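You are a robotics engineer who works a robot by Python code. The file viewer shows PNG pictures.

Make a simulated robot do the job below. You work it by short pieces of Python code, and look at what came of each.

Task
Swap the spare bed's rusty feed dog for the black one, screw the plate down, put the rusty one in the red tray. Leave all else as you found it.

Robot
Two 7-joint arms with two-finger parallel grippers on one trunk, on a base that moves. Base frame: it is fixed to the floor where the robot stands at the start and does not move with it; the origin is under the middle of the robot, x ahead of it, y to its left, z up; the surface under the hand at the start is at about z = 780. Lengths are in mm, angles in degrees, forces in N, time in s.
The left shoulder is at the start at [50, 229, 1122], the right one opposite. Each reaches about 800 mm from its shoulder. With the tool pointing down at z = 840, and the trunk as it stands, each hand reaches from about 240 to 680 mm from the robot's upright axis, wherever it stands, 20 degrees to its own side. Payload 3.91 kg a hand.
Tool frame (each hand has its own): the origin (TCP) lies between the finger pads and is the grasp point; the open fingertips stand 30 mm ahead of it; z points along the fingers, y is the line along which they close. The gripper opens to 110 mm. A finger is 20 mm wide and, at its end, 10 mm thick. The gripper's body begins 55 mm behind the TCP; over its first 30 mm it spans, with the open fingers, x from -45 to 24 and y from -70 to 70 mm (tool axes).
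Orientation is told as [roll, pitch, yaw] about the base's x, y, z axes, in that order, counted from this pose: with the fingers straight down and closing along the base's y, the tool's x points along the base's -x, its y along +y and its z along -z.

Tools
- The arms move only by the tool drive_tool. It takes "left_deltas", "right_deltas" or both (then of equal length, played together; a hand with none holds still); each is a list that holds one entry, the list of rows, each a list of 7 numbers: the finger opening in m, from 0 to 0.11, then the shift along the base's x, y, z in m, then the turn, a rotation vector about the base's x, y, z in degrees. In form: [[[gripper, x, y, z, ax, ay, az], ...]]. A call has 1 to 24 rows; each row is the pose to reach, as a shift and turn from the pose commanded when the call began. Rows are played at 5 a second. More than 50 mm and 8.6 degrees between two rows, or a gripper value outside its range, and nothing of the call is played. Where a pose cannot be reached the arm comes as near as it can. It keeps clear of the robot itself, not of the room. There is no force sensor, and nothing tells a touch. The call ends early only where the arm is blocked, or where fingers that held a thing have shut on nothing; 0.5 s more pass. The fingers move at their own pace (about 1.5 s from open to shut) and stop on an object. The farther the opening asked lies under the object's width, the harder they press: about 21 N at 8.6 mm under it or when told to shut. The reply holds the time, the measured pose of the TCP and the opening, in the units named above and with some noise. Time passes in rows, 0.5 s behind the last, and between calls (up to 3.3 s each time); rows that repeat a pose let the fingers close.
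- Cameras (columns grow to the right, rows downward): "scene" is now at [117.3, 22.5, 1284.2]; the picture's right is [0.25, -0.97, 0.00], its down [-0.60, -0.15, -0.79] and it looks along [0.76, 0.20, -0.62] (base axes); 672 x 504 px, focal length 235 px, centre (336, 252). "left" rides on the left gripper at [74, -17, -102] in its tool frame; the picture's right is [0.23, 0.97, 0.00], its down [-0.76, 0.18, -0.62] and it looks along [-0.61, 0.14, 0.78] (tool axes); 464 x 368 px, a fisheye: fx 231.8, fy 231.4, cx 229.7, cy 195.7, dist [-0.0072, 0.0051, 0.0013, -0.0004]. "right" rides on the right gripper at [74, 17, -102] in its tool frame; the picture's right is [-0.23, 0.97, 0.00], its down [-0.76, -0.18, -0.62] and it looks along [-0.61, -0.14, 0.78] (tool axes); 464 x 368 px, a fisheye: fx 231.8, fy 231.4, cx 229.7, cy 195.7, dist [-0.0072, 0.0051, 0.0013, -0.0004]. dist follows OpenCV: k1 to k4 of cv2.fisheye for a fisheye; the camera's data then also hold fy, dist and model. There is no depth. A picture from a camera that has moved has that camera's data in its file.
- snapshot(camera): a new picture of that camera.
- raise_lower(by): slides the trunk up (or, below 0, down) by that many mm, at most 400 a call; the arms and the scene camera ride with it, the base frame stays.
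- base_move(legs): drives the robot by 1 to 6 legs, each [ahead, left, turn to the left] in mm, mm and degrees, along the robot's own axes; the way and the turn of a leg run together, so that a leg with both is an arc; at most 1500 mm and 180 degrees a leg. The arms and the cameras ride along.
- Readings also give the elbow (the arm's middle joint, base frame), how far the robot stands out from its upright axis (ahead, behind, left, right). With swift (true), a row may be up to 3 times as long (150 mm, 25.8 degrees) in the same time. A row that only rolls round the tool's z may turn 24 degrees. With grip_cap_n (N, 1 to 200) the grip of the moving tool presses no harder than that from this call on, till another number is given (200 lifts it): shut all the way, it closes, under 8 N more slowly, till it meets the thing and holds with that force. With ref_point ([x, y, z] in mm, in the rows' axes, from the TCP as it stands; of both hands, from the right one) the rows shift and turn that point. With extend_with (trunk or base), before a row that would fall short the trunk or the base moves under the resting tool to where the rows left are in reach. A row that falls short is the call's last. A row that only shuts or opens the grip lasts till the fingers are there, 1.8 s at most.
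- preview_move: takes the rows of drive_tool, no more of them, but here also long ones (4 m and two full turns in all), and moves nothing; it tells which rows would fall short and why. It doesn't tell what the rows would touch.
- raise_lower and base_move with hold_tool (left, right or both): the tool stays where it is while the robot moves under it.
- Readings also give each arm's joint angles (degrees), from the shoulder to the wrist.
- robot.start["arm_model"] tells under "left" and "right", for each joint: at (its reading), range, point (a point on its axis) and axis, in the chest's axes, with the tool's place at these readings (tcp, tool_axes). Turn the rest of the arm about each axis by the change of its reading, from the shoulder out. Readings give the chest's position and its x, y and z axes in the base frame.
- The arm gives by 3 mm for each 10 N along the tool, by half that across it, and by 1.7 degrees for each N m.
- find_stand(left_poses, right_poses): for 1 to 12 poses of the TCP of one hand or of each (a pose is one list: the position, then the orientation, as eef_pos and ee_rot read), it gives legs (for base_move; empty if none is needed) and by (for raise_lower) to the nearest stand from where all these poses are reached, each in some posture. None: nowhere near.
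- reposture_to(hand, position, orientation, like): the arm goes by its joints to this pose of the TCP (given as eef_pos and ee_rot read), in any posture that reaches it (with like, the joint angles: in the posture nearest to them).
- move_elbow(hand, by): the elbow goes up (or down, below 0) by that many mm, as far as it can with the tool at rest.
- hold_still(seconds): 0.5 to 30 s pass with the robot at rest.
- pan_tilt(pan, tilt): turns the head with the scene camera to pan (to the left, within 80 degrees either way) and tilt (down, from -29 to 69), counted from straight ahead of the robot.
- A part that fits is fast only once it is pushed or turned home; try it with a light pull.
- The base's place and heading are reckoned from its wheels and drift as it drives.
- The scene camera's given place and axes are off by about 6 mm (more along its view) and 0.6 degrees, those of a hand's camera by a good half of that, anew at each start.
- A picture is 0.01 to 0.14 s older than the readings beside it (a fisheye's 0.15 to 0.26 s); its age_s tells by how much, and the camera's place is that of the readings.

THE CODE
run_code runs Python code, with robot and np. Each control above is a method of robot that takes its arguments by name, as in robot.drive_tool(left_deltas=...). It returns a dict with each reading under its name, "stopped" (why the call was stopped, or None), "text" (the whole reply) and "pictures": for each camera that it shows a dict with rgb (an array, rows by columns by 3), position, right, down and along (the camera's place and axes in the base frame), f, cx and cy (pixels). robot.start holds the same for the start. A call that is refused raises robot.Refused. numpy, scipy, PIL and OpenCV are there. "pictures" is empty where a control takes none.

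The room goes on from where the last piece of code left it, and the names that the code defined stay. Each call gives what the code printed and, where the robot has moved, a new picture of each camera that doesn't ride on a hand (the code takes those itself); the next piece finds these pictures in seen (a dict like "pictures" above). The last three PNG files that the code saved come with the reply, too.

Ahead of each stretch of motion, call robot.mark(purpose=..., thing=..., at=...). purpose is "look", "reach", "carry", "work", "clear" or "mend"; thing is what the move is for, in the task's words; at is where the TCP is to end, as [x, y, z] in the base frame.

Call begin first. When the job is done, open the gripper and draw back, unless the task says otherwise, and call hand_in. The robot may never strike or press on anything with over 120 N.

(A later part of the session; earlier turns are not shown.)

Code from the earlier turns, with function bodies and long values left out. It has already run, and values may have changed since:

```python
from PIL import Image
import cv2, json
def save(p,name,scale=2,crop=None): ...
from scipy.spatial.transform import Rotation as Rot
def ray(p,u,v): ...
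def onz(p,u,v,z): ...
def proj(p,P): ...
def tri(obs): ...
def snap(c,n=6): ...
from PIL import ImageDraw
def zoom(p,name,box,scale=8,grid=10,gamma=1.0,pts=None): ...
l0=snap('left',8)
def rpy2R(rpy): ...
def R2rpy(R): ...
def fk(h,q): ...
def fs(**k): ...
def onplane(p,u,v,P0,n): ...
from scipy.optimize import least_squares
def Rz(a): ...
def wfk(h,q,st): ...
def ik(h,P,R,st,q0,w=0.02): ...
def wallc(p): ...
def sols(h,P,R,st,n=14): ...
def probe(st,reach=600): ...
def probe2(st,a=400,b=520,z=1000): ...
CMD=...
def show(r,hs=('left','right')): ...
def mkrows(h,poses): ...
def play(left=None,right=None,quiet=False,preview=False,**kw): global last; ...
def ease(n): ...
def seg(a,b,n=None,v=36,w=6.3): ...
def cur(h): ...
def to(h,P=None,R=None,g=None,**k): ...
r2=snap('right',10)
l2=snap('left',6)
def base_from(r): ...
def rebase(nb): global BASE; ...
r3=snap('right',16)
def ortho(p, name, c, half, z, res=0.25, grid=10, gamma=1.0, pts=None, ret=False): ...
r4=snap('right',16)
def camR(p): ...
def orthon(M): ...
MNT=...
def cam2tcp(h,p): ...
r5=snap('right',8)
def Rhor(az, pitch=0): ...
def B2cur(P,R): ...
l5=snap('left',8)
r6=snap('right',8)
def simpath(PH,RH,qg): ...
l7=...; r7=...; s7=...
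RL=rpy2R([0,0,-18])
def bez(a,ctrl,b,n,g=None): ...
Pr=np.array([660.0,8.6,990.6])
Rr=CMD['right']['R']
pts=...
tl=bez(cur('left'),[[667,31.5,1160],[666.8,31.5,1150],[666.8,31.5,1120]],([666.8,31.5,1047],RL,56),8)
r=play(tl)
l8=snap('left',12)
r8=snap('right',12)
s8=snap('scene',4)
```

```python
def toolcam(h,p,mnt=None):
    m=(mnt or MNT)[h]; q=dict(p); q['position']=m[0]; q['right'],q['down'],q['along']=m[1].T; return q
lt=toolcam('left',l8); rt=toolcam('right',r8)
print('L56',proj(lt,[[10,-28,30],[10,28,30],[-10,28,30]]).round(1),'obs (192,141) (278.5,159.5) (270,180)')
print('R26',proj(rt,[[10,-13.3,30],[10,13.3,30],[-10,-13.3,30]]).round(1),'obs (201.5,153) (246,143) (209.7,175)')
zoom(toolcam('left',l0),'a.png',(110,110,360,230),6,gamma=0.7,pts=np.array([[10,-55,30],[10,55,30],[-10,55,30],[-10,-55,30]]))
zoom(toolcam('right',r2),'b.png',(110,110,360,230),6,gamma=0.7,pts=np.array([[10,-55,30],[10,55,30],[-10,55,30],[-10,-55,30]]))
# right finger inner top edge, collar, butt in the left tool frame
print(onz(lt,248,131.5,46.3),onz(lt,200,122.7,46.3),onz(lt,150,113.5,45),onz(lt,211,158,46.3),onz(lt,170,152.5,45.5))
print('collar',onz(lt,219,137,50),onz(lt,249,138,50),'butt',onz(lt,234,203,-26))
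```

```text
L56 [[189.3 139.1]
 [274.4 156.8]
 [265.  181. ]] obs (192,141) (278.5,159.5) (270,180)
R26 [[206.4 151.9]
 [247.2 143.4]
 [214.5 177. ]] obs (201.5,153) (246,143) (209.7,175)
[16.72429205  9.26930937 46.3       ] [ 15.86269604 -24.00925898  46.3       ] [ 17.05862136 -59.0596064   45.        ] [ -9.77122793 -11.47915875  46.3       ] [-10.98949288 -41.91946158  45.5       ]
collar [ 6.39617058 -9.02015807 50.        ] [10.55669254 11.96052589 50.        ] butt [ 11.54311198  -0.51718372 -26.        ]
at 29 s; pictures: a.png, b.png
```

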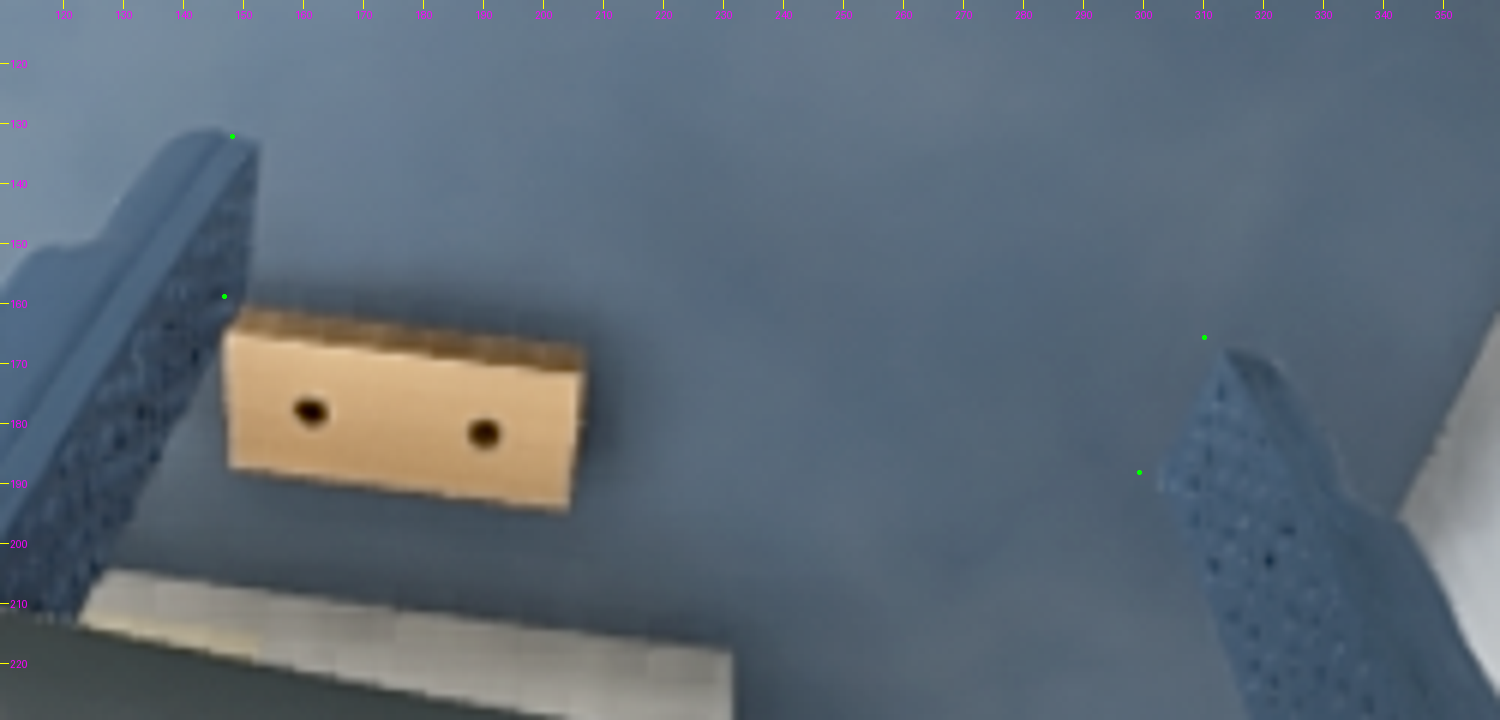

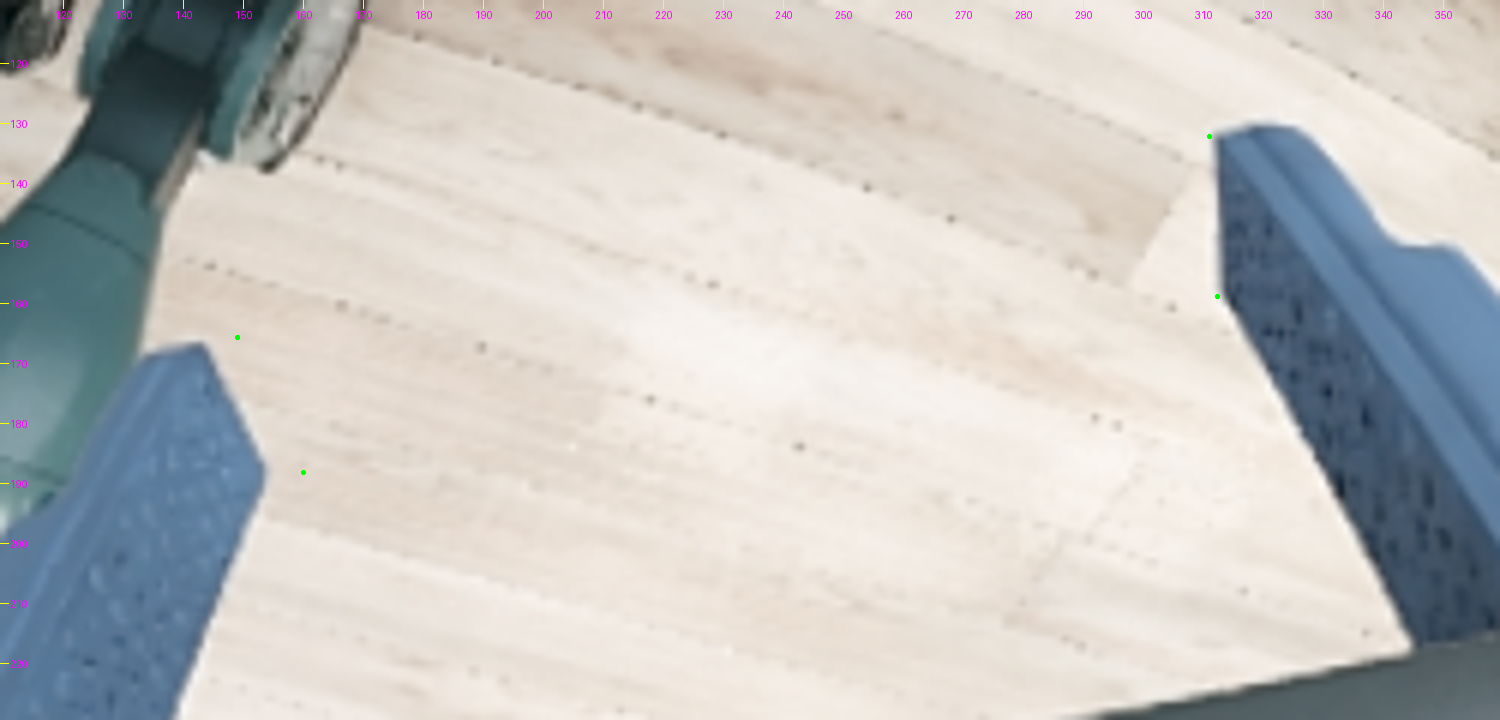

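```python
def montage(items,name,R=12,scale=12,cols=4,gamma=0.6):
    tiles=[]
    for p,u,v in items:
        x0=int(round(u))-R; y0=int(round(v))-R
        a=(255*(np.clip(p['rgbf'],0,255)/255.)**gamma).astype(np.uint8)
        im=Image.fromarray(a).crop((x0,y0,x0+2*R+1,y0+2*R+1)).resize(((2*R+1)*scale,)*2,Image.BICUBIC)
        d=ImageDraw.Draw(im); X=(u-x0+.5)*scale; Y=(v-y0+.5)*scale
        d.line([(X-5,Y),(X+5,Y)],fill=(255,0,0)); d.line([(X,Y-5),(X,Y+5)],fill=(255,0,0)); d.text((2,2),'%.1f,%.1f'%(u,v),fill=(255,255,0))
        tiles.append(im)
    W=tiles[0].width; rows=(len(tiles)+cols-1)//cols
    M=Image.new('RGB',(W*cols,W*rows))
    for i,t in enumerate(tiles): M.paste(t,((i%cols)*W,(i//cols)*W))
    M.save(name)
def darkc(p,u,v,R=10):
    g=p['rgbf'].mean(2)
    for _ in range(3):
        x0=int(round(u))-R; y0=int(round(v))-R
        a=cv2.resize(g[y0:y0+2*R+1,x0:x0+2*R+1],None,fx=8,fy=8,interpolation=cv2.INTER_CUBIC)
        bg=np.median(np.r_[a[0],a[-1],a[:,0],a[:,-1]]); m=(a<bg-0.35*(bg-np.percentile(a,3))).astype(np.uint8)
        n,lab,stt,_=cv2.connectedComponentsWithStats(m); k=1+np.argmax(stt[1:,4])
        hull=cv2.convexHull(np.argwhere(lab==k)[:,::-1].astype(np.int32)); M=cv2.moments(hull)
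        u=x0+(M['m10']/M['m00']+.5)/8-.5; v=y0+(M['m01']/M['m00']+.5)/8-.5
    return u,v
Ls=[darkc(l8,*uv,R) for uv,R in [((102,230.4),10),((169.5,245.2),11),((327.5,265.3),9),((370.5,267.5),7)]]
Rs=[darkc(r2,*uv,R) for uv,R in [((80.5,273),7),((126,272),9),((301,252.3),12),((373.8,235.6),11)]]
montage([(l8,*x) for x in Ls]+[(r2,*x) for x in Rs],'a.png')
FL=[(l2,152.5,133.3,10,-55),(l2,150.5,160,-10,-55),(l2,313.5,167.5,10,55),(l2,302.7,189.8,-10,55),(l8,192.3,140.5,10,-28),(l8,278.3,159,10,28),(l8,269.5,183,-10,28)]
FR=[(r2,311.6,131.7,10,55),(r2,313.2,159,-10,55),(r2,143.3,166.2,10,-55),(r2,154.2,188.7,-10,-55),(r8,201.6,152.6,10,-13.3),(r8,245.7,142.8,10,13.3)]
montage([f[:3] for f in FL+FR],'b.png')
```

```text
at 29 s; pictures: a.png, b.png
```

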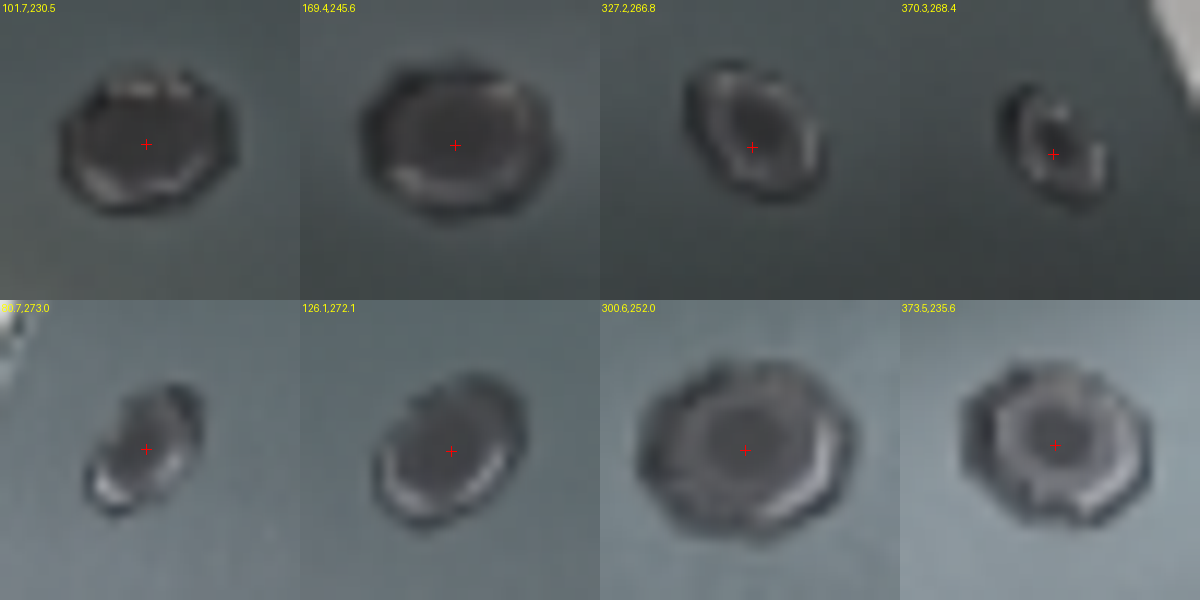

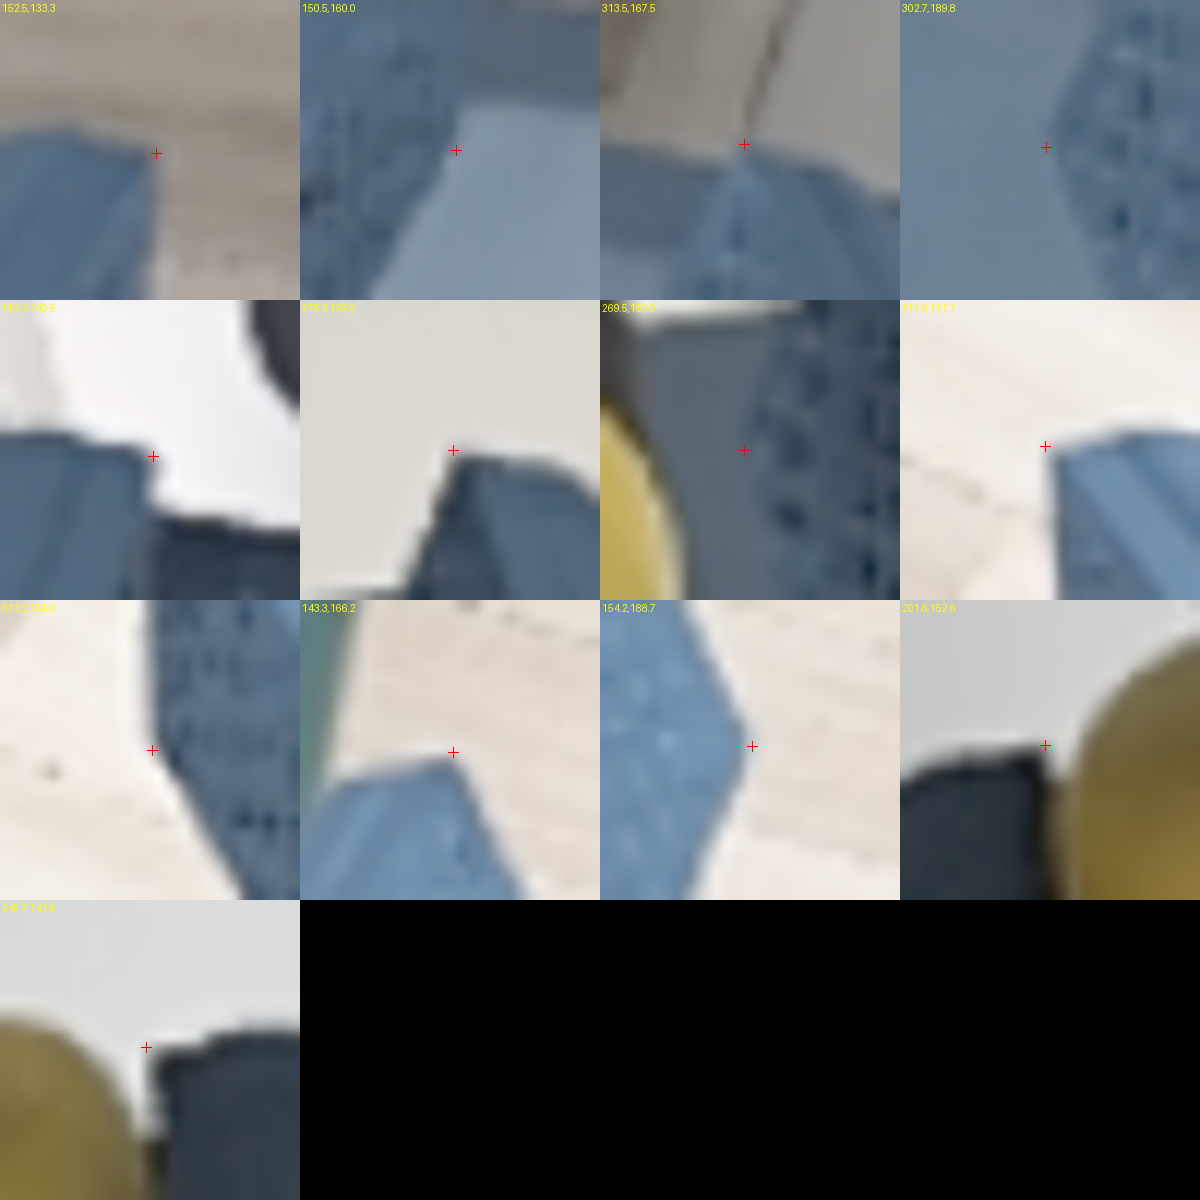

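```python
Ls=[(101.9,230.4),(169.6,245.3),(327.4,265.6),(370.4,267.8)]
Rs=[(80.7,273),(126.1,272.1),(300.6,252.1),(373.5,235.6)]
FL=[(l2,152.5,133.3,10,-55),(l2,150.5,160,-10,-55),(l2,313.5,167.5,10,55),(l2,302.7,189.6,-10,55),(l8,192.3,140.5,10,-28),(l8,278.3,159,10,28),(l8,269.5,183,-10,28)]
FR=[(r2,312.0,132.1,10,55),(r2,313.4,159,-10,55),(r2,143.2,166.5,10,-55),(r2,153.9,188.7,-10,-55),(r8,201.5,152.6,10,-13.3),(r8,245.8,142.9,10,13.3)]
def mnt_from(h,x): return (MNT[h][0]+x[:3], Rot.from_rotvec(x[3:6],degrees=True).as_matrix()@MNT[h][1])
def grip_res(x):
    res=[]
    g=x[12:]
    for h,xx,F,Sx in (('left',x[:6],FL,Ls),('right',x[6:12],FR,Rs)):
        c=toolcam(h,l8,{h:mnt_from(h,xx)})
        for _,u,v,a,b in F: res+=list((proj(c,[a*g[5]/10,b+np.sign(b)*g[4],g[6]])-[u,v])/0.35)
        for uv,y in zip(Sx,[-g[1],-g[2],g[2],g[1]]): res+=list((proj(c,[g[0],y,g[3]])-uv)/0.2)
        res+=list((MNT[h][1].T@xx[:3])/[2,2,3.5])+list(xx[3:]/0.25)
    res+=[g[4]/0.3,(g[5]-10)/0.3,(g[6]-30)/0.3]
    return np.array(res)
x0=np.r_[np.zeros(12),20,48,26,-62,0,10,30]
sol=least_squares(grip_res,x0); XG=sol.x
print(XG.round(2)); print(np.sqrt(np.diag(np.linalg.inv(sol.jac.T@sol.jac))).round(2)); print(sol.fun.round(1))
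CAL={'left':mnt_from('left',XG[:6]),'right':mnt_from('right',XG[6:12])}
lt=toolcam('left',l8,CAL)
print(onz(lt,248,131.5,46.3),onz(lt,200,122.7,46.3),onz(lt,150,113.5,45),onz(lt,211,158,46.3),onz(lt,170,152.5,45.5))
print('collar',onz(lt,219,137,50),onz(lt,249,138,50),'butt',onz(lt,234,203,-26))
```

```text
[  0.89  -2.89  -1.16   0.18   0.07  -0.23  -2.62   0.41   4.32  -0.18   0.01  -0.36  23.59  45.18  24.78 -63.71   0.65   9.89  29.97]
[0.47 0.28 0.58 0.08 0.17 0.09 0.45 0.25 0.56 0.07 0.17 0.09 0.47 0.37 0.21 0.52 0.15 0.08 0.3 ]
[-0.9  0.5  0.1 -1.3  0.4  1.4  0.1  0.6  2.   0.4  1.   0.3 -0.9 -1.2 -0.8  0.9  0.3 -0.1 -0.1 -0.5 -0.3 -0.7 -1.3 -0.2 -0.5  0.7  0.3 -0.9  0.4 -0.9 -0.3  0.  -0.1 -0.6  1.4  1.3  0.7 -1.1  0.4
  0.6 -0.9  0.2  0.2  0.4  0.4 -0.5 -0.9  0.2  0.5 -0.4  1.4 -0.7  0.  -1.4  2.2 -0.4 -0.1]
[17.49789713  6.32432665 46.3       ] [ 16.45824818 -27.18317921  46.3       ] [ 17.47578282 -62.53213588  45.        ] [ -9.27956616 -14.45939328  46.3       ] [-10.68500398 -45.12366581  45.5       ]
collar [  7.0224344  -12.05952033  50.        ] [11.3202203   9.03929159 50.        ] butt [ 11.73242196  -3.17279339 -26.        ]
at 29 s; pictures: none, as the robot has not moved
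```

```python
def calpic(h,p,P,R,cal=None):
    m=(cal or CAL)[h]; q=dict(p); q['tcp']=(np.array(P,float),R); q['hand']=h
    q['position']=np.array(P)+R@m[0]; q['right'],q['down'],q['along']=(R@m[1]).T; return q
def hsnap(h,n=12):
    p=snap(h,n)
    P1=np.array(last[h+'_eef_pos']); R1=rpy2R(last[h+'_ee_rot']); P2,R2=cam2tcp(h,p)
    q=calpic(h,p,0.8*P1+0.2*P2,orthon(R1+R2)); q['cmd']=dict(CMD[h]); q['q']=last[h+'_joint angles']; return q
r4c=calpic('right',r4,[926.7,165.9,868],rpy2R([2.8,-0.1,-79.65]))
r3c=calpic('right',r3,[703.8,97.3,1014.7],rpy2R([0,0.1,-75.6]))
r5c=calpic('right',r5,[929.8,166,816],rpy2R([2.55,-0.15,-81.9]))
zoom(r4,'a.png',(190,0,280,230),5,gamma=0.6)
zoom(r3,'b.png',(350,0,410,130),9,gamma=0.6)
print(tri([(r4c,207,7.7),(r3c,381,6)]),tri([(r4c,229.3,115.5),(r3c,382,60.5)]),tri([(r4c,245,213.2),(r3c,380.8,117.2)]))
print(tri([(r4c,229.3,115.5),(r5c,221.5,146)]))
```

```text
(array([920.60590241, 267.01491501, 783.00116336]), [array([0.1, 0.2]), array([ 0. , -0.1])]) (array([932.62868206, 179.85593945, 788.35901227]), [array([0.1, 0.2]), array([-0. , -0.1])]) (array([942.57309938,  91.19545621, 806.25103824]), [array([0., 0.]), array([-0., -0.])])
(array([930.56313056, 187.32598749, 808.65306034]), [array([-1.8, -0.7]), array([2.6, 0.9])])
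at 29 s; pictures: a.png, b.png
```

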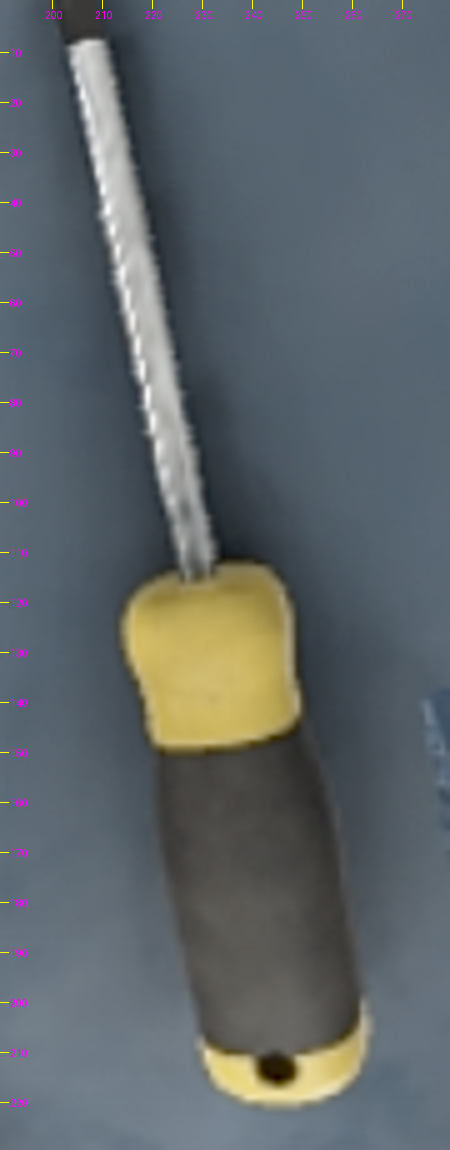

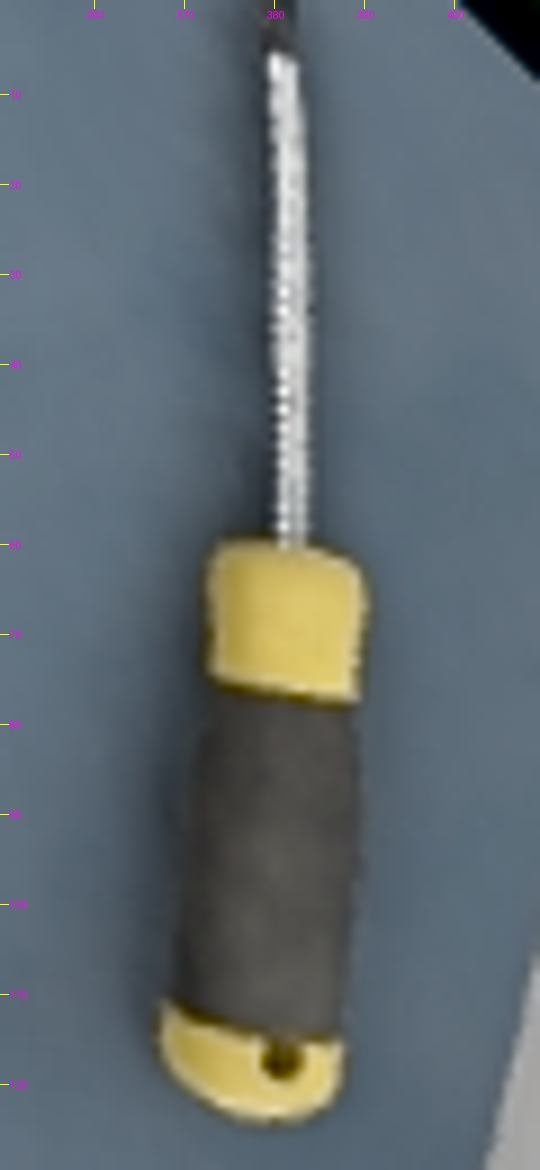

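```python
Pg=CMD['left']['P']+[-3.3,-1.0,-3]
r=play([(Pg,RL,44),(Pg,RL,44),(Pg,RL,0)])
l9=hsnap('left'); zoom(l9,'a.png',(130,80,360,270),5,gamma=0.7)
HAND=dict(left=dict(CMD['left']),right=dict(CMD['right']))
print(r['left_finger_gap'],r['right_finger_gap'])
```

```text
left t 30.3 pos [663.9, 31.3, 1044.5] cmd [ 663.5   30.5 1044. ] rot [-0.2, -0.2, -17.9] cmd [  0.   0. -18.] gap 29.6 q [94.2, 4.2, -89.3, 78.9, 94.1, -91.5, 22.3] elb [419.9, 210.6, 1220.4]
29.6 26.6
at 30 s; pictures: scene, a.png
```

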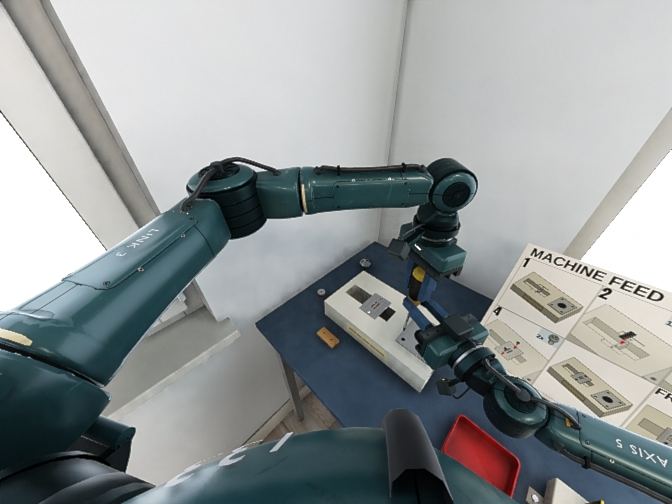

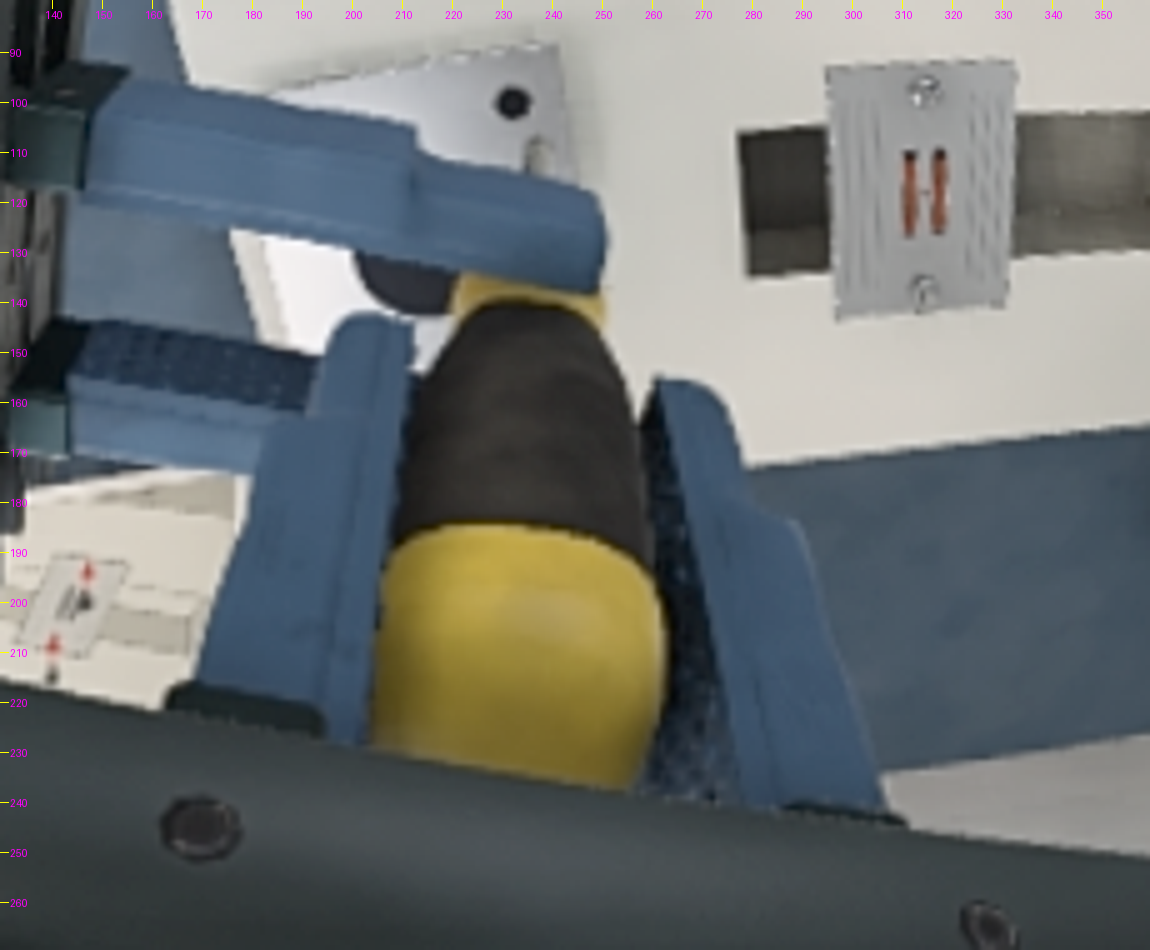

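```python
r6c=calpic('right',r6,[716.9,-116.7,1001.4],rpy2R([-0.3,0.25,-155.9]))
l5c=calpic('left',l5,[669.4,84.3,1175.7],rpy2R([-0.1,0.17,-18.87]))
l8c=calpic('left',l8,[666.8,32,1047.2],rpy2R([-0.1,0.3,-17.9]))
zoom(r6,'a.png',(0,65,80,135),12)
zoom(l9,'b.png',(270,85,360,150),12)
print(tri([(l9,314.5,97.5),(r6c,45,123.5),(l5c,264,78.5)]))
print(tri([(l9,314.3,138),(r6c,38.3,82.5),(l5c,267.3,109.7)]))
```

```text
(array([666.60059499, 144.13465398, 841.10215189]), [array([0.2, 0.2]), array([-0.1, -0.2]), array([-0.2, -0.3])])
(array([729.24907827, 148.06200135, 841.56222813]), [array([-0.2,  0.1]), array([-0.4, -0.4]), array([-0.1, -0.5])])
at 30 s; pictures: a.png, b.png
```

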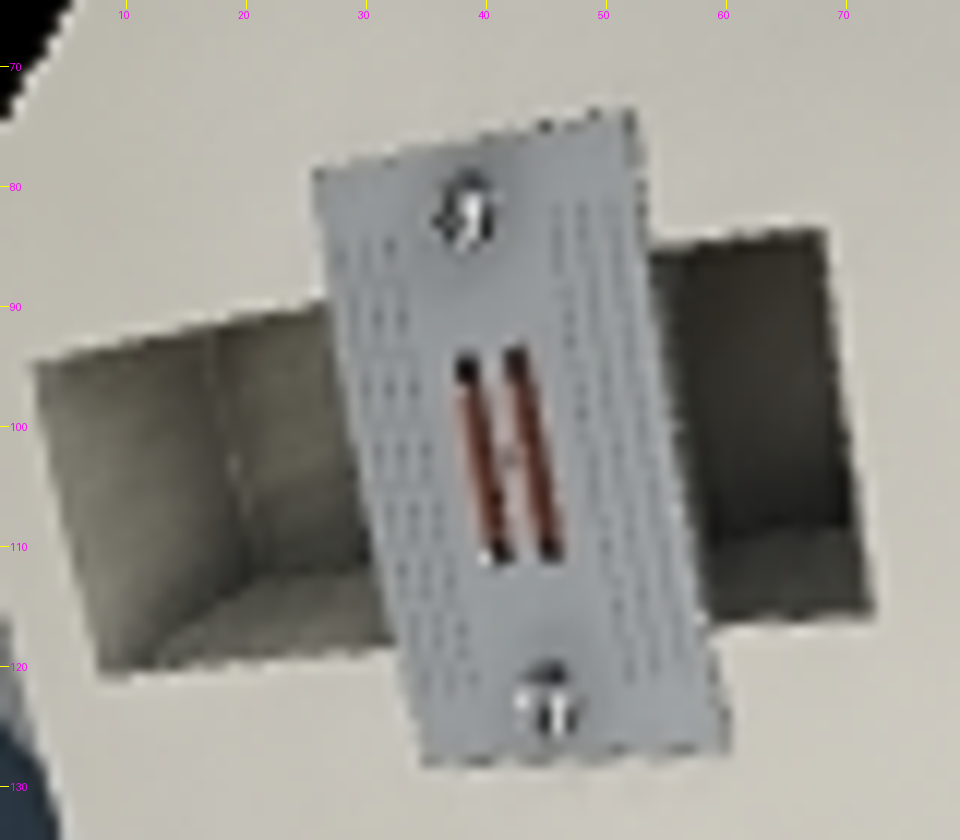

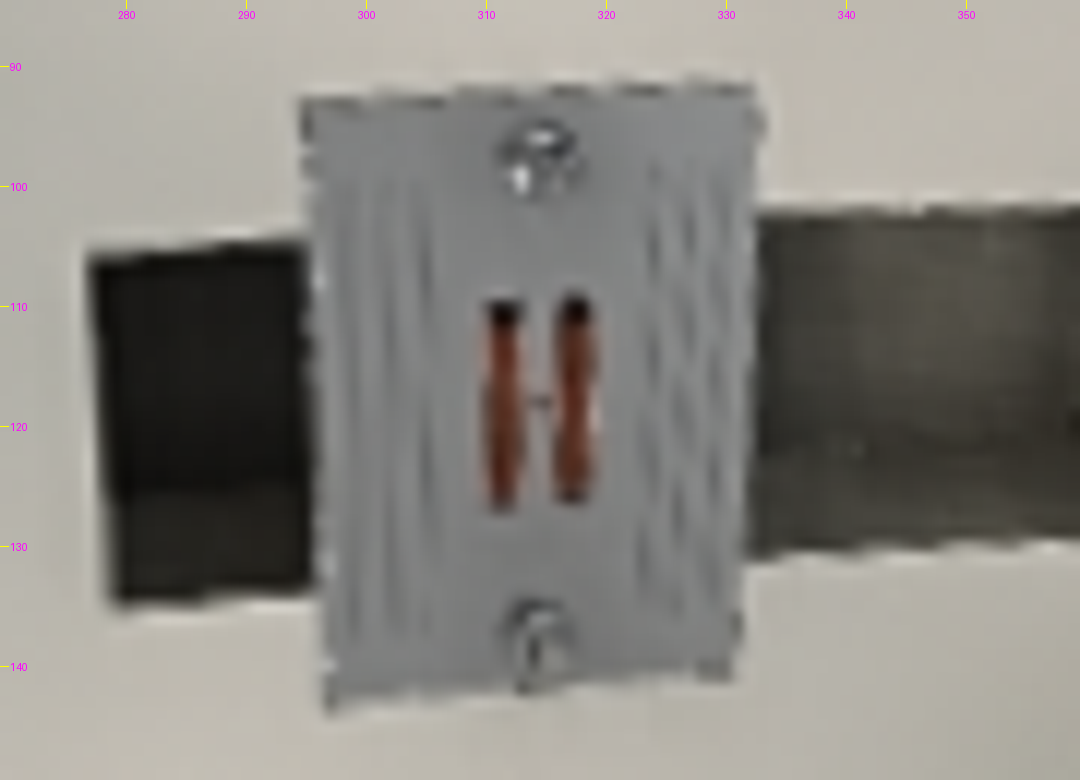

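```python
CMD['right']['P']=np.array([660.3,8.5,990.7])
robot.mark(purpose="clear",thing="screwdriver",at=[660,9,991])
a=cur('right'); r=play(right=[(a[0],a[1],70)])
robot.mark(purpose="carry",thing="screwdriver",at=[667,144,1028])
VIEW=(np.array([703,97,882.]),Rhor(95,52),110)
tl=to('left',[666.6,144,1030],[0,0,-108],n=15)
a=cur('left'); e=np.r_[ease(9),np.ones(6)]
tl=[(a[0]+(tl[-1][0]-a[0])*s,R,g) for s,(P,R,g) in zip(e,tl)]
a=cur('right'); tr=[(a[0],a[1],110)]*3+seg(a,VIEW,12)
play(tl,tr,preview=True)
r=play(tl,tr)
l10=hsnap('left',16); r10=hsnap('right',16)
save(l10,'a.png',2.5); save(r10,'b.png',2.5)
```

```text
right t 31.3 pos [660.5, 8.0, 990.9] cmd [660.3   8.5 990.7] rot [7.9, -87.9, 64.0] cmd [ -0. -88.  72.] gap 69.9 q [41.1, 52.1, -80.3, 124.7, -47.7, -35.9, 100.0] elb [675.9, -459.9, 1047.7]
15 rows: every row is in reach
left t 36.2 pos [665.7, 144.1, 1029.9] cmd [ 666.6  144.  1030. ] rot [-0.3, -0.2, -108.0] cmd [   0.    0. -108.] gap 29.5 q [91.4, 14.1, -89.1, 73.6, 91.1, -91.9, -83.2] elb [385.6, 250.4, 1210.0]
right t 36.2 pos [703.0, 99.6, 881.9] cmd [703.  97. 882.] rot [0.1, -38.1, 95.0] cmd [  0. -38.  95.] gap 110.0 q [61.8, 29.5, -81.7, 87.9, 68.0, -45.1, -3.3] elb [709.5, -316.6, 1071.8]
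at 36 s; pictures: scene, a.png, b.png
```

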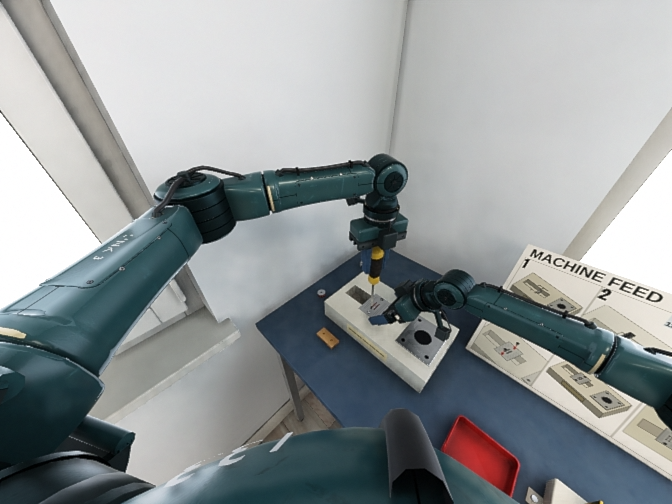

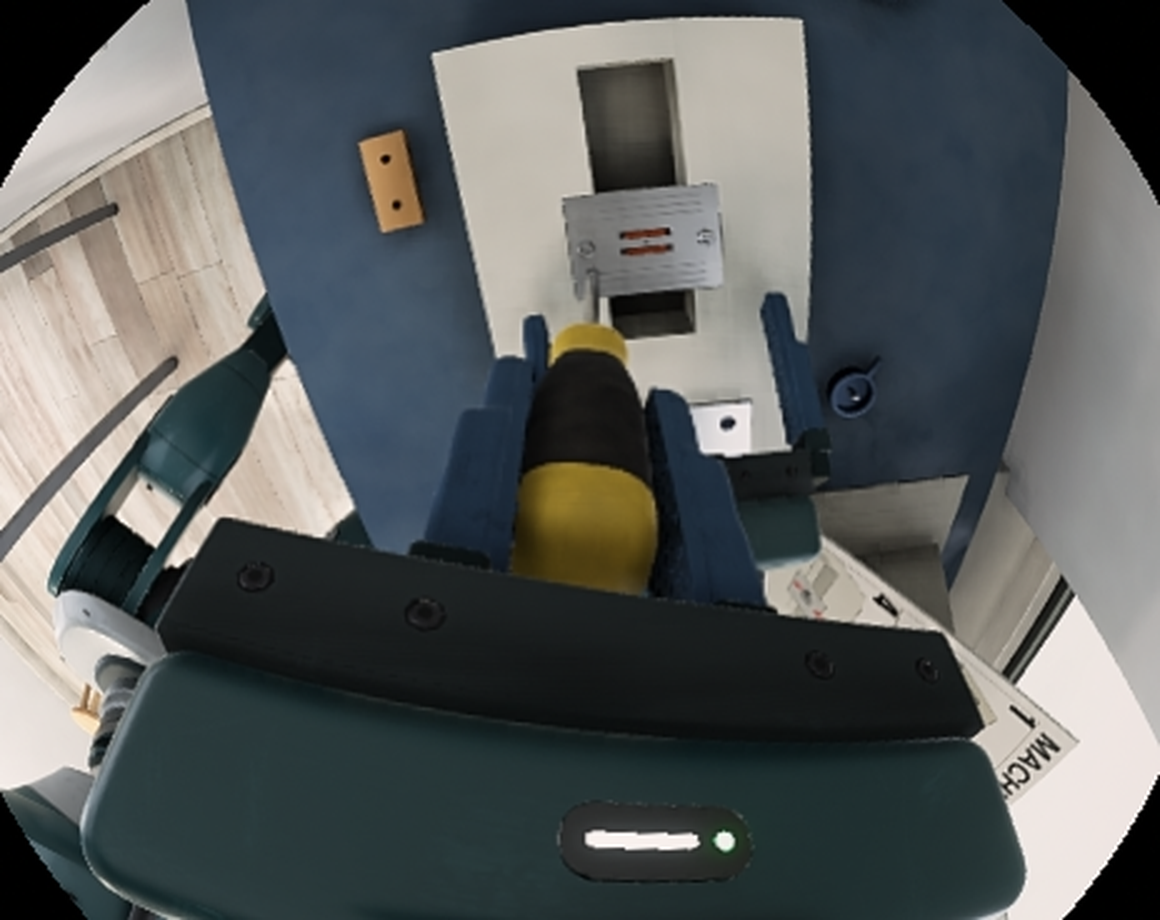

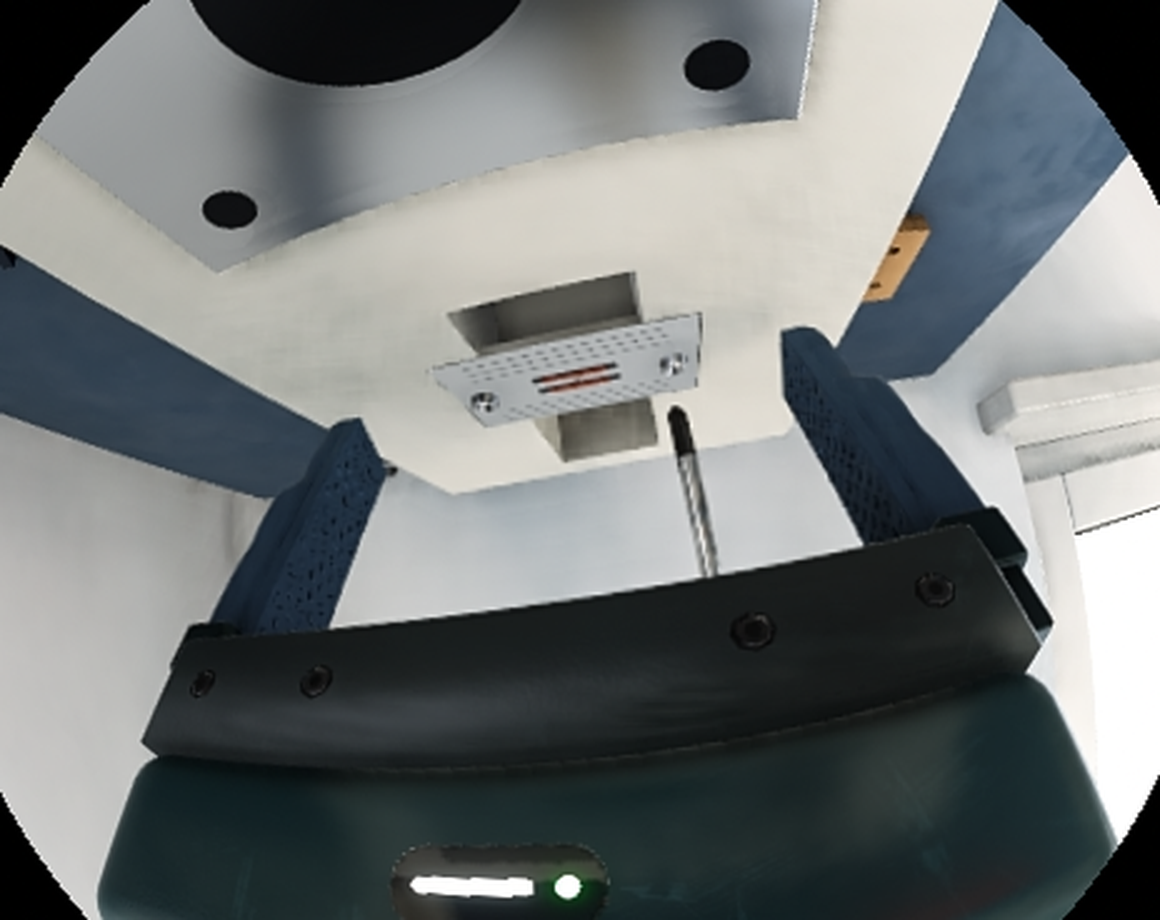

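```python
def side(p,c,half=(20,20),res=0.05,gamma=1.0,grid=2,pts=None,ret=False):
    # picture mapped on the upright plane through c that faces the camera
    c=np.array(c,float); d=c-np.array(p['position']); d[2]=0; d/=np.linalg.norm(d); rt=np.array([d[1],-d[0],0])
    us=np.arange(-half[0],half[0],res); zs=np.arange(half[1],-half[1],-res)
    Z,U=np.meshgrid(zs,us,indexing='ij')
    uv=proj(p,c+U[...,None]*rt+Z[...,None]*np.array([0,0,1.])).astype(np.float32)
    a=cv2.remap(p['rgbf'],uv[...,0],uv[...,1],cv2.INTER_CUBIC)
    if ret: return a,us,zs+c[2]
    im=Image.fromarray((255*(np.clip(a,0,255)/255.)**gamma).astype(np.uint8)); dr=ImageDraw.Draw(im)
    for z in np.arange(np.ceil((c[2]-half[1])/grid)*grid,c[2]+half[1],grid):
        Y=(c[2]+half[1]-z)/res; dr.line([(0,Y),(8,Y)],fill=(255,255,0)); dr.text((10,Y-5),'%d'%z,fill=(255,0,255))
        for u in np.arange(-(half[0]//grid)*grid,half[0],grid): dr.point([((u+half[0])/res,Y)],fill=(255,0,255))
    for u in np.arange(-(half[0]//grid)*grid,half[0],grid):
        X=(u+half[0])/res; dr.line([(X,0),(X,8)],fill=(255,255,0)); dr.text((X-5,9),'%d'%u,fill=(255,0,255))
    return im
def hcat(ims,name):
    M=Image.new('RGB',(sum(i.width for i in ims),max(i.height for i in ims))); x=0
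    for i in ims: M.paste(i,(x,0)); x+=i.width
    M.save(name)
zoom(l10,'a.png',(215,65,300,140),14)
zoom(r10,'b.png',(165,100,295,195),11)
S1=np.array([666.6,144.1,841.1]); S2=np.array([729.2,148.1,841.5])
hcat([side(r10,S1+[0,0,14],(14,22)),side(r10,S2+[0,0,14],(14,22))],'c.png')
print(r10['position'],l10['position'])
```

```text
[696.03309219 -17.84014859 914.58755259] [ 670.80362058  221.34903666 1133.17854806]
at 36 s; pictures: a.png, b.png, c.png
```

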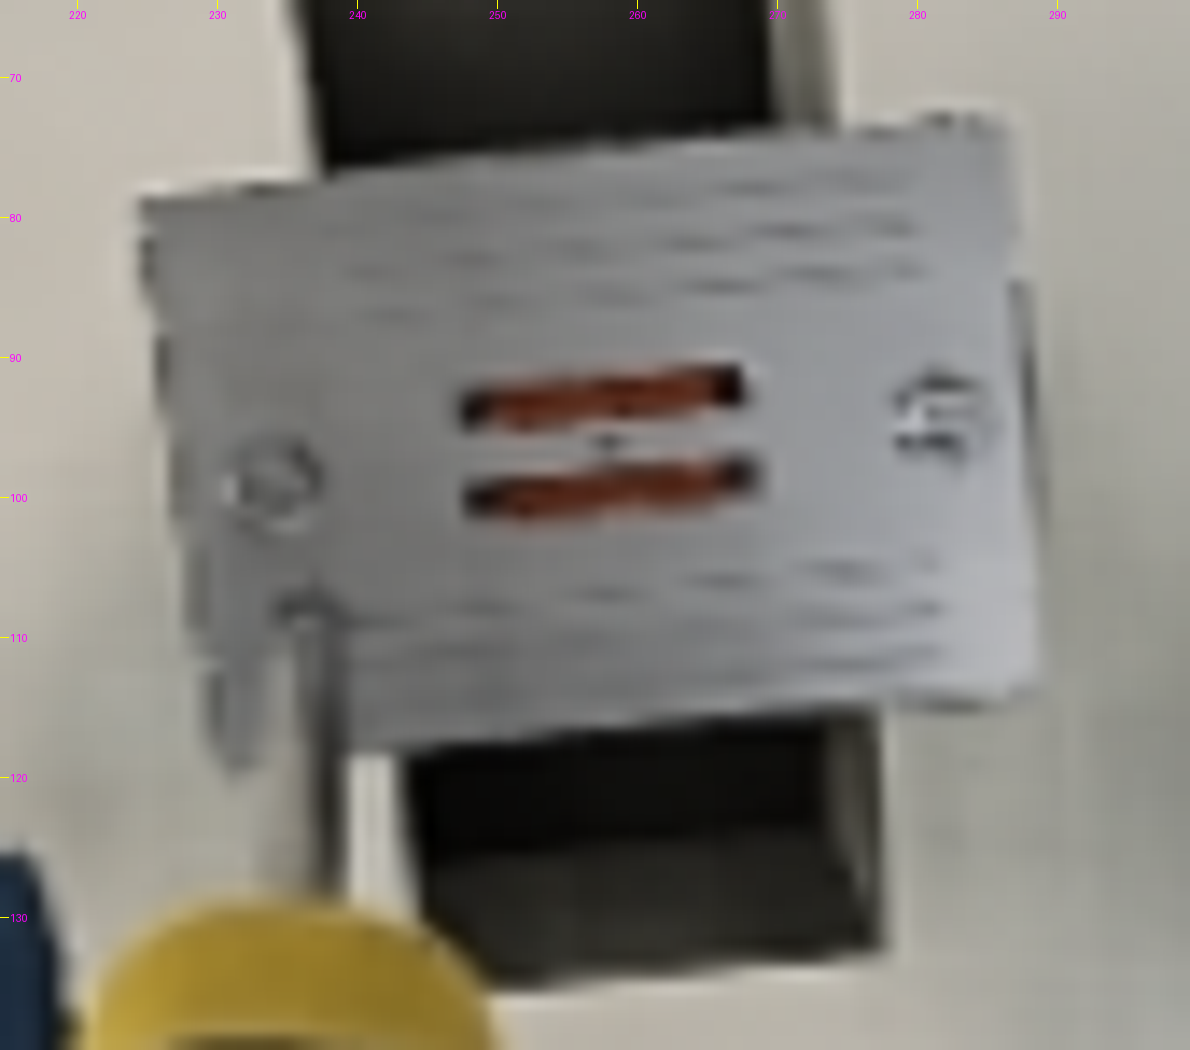

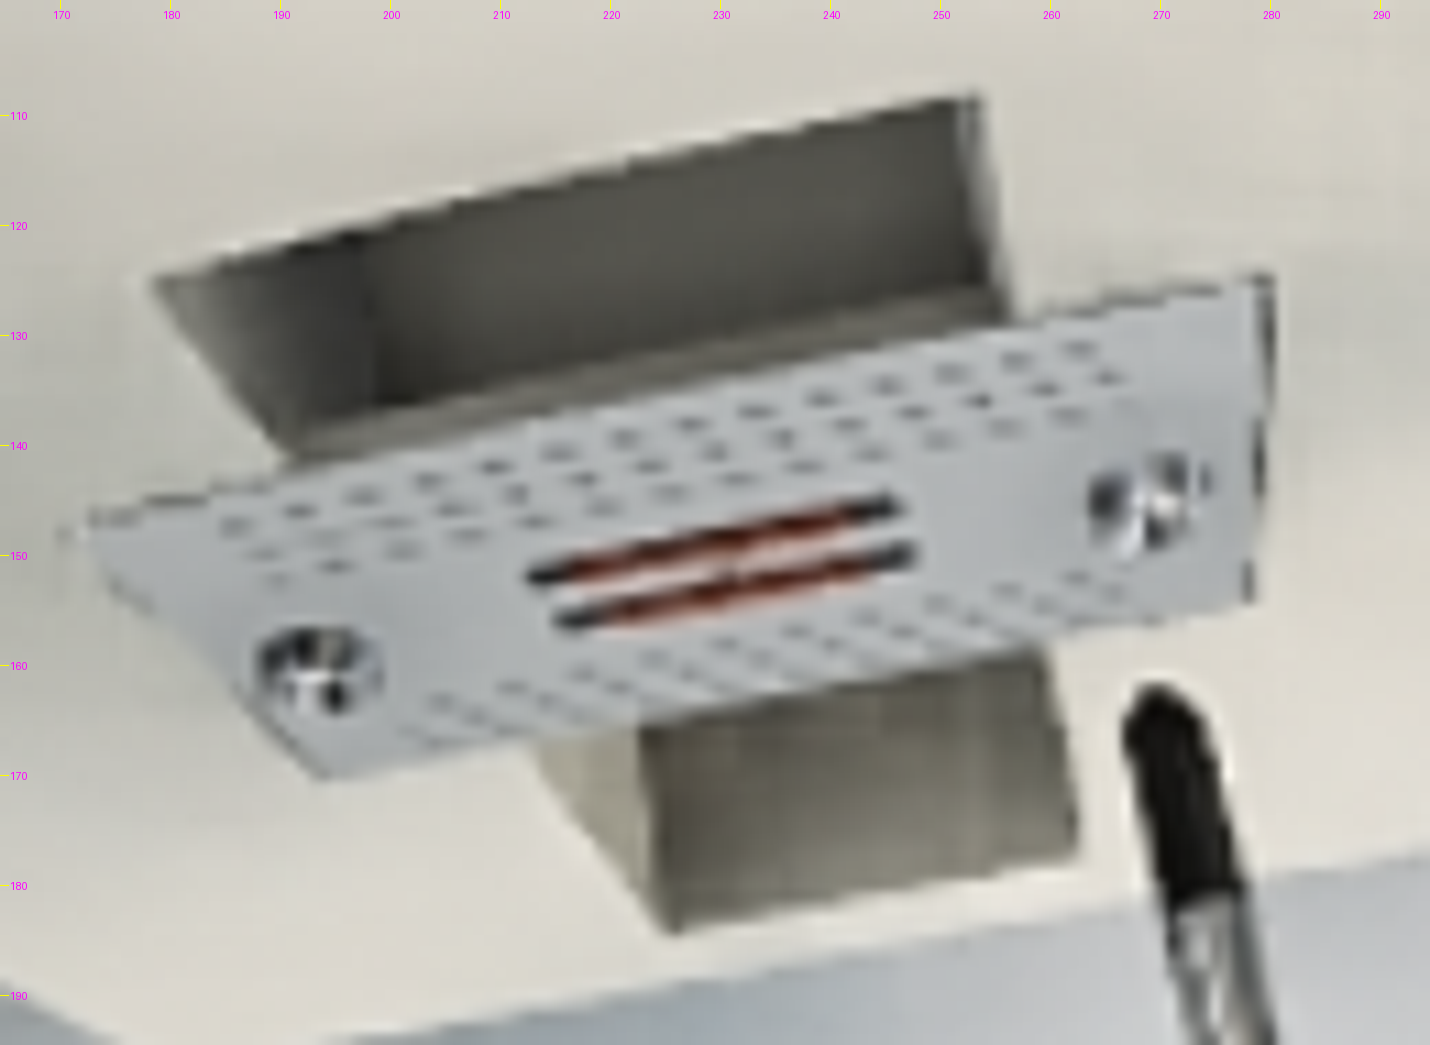

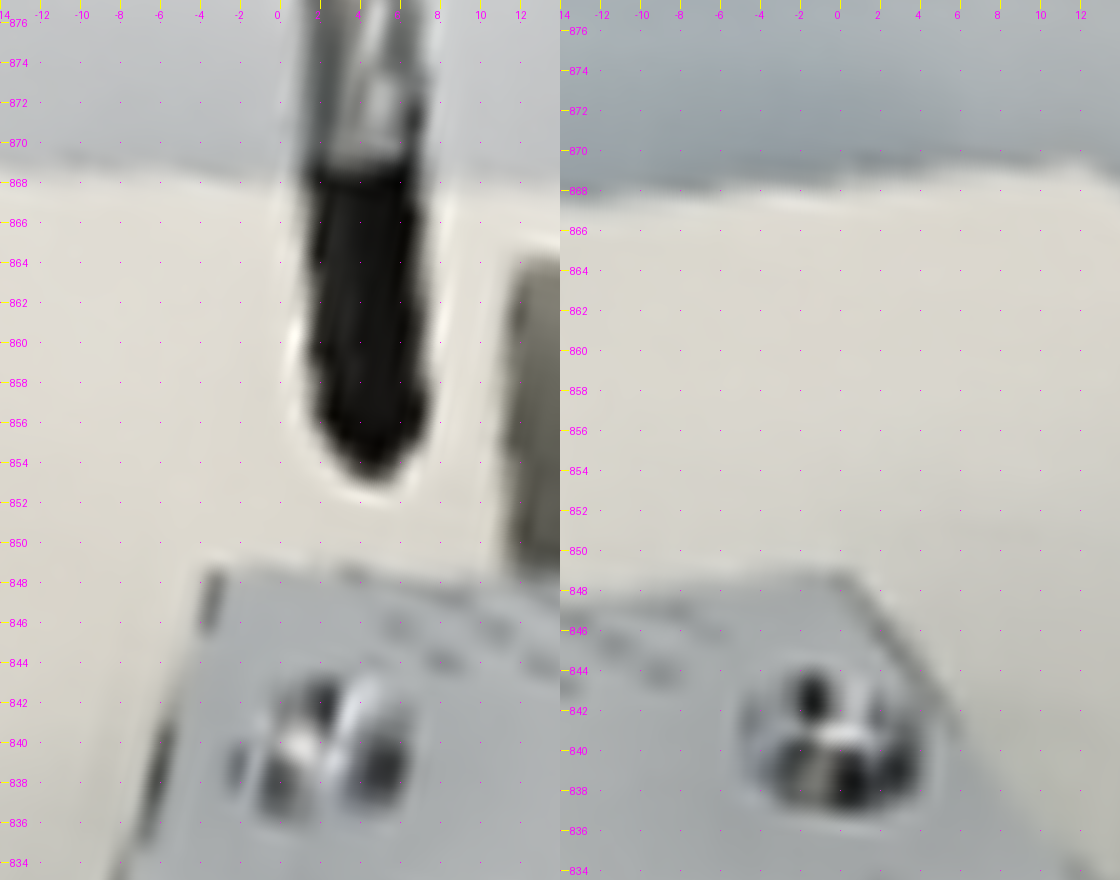

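```python
BED=dict(o=np.array([698.5,146.0,838.0]),yaw=4.0)
def b2w(X): return np.asarray(X,float)@Rz(BED['yaw']).T+BED['o']
def w2b(X): return (np.asarray(X,float)-BED['o'])@Rz(BED['yaw'])
def inbed(p):
    q=dict(p); q['position']=w2b(p['position'])
    for k in ['right','down','along']: q[k]=np.array(p[k])@Rz(BED['yaw'])
    return q
ortho(inbed(l5c),'a.png',(0,-50),(155,175),0,0.3,grid=10)
ortho(inbed(l10),'b.png',(0,20),(100,110),0,0.2,grid=10)
```

```text
at 36 s; pictures: a.png, b.png
```

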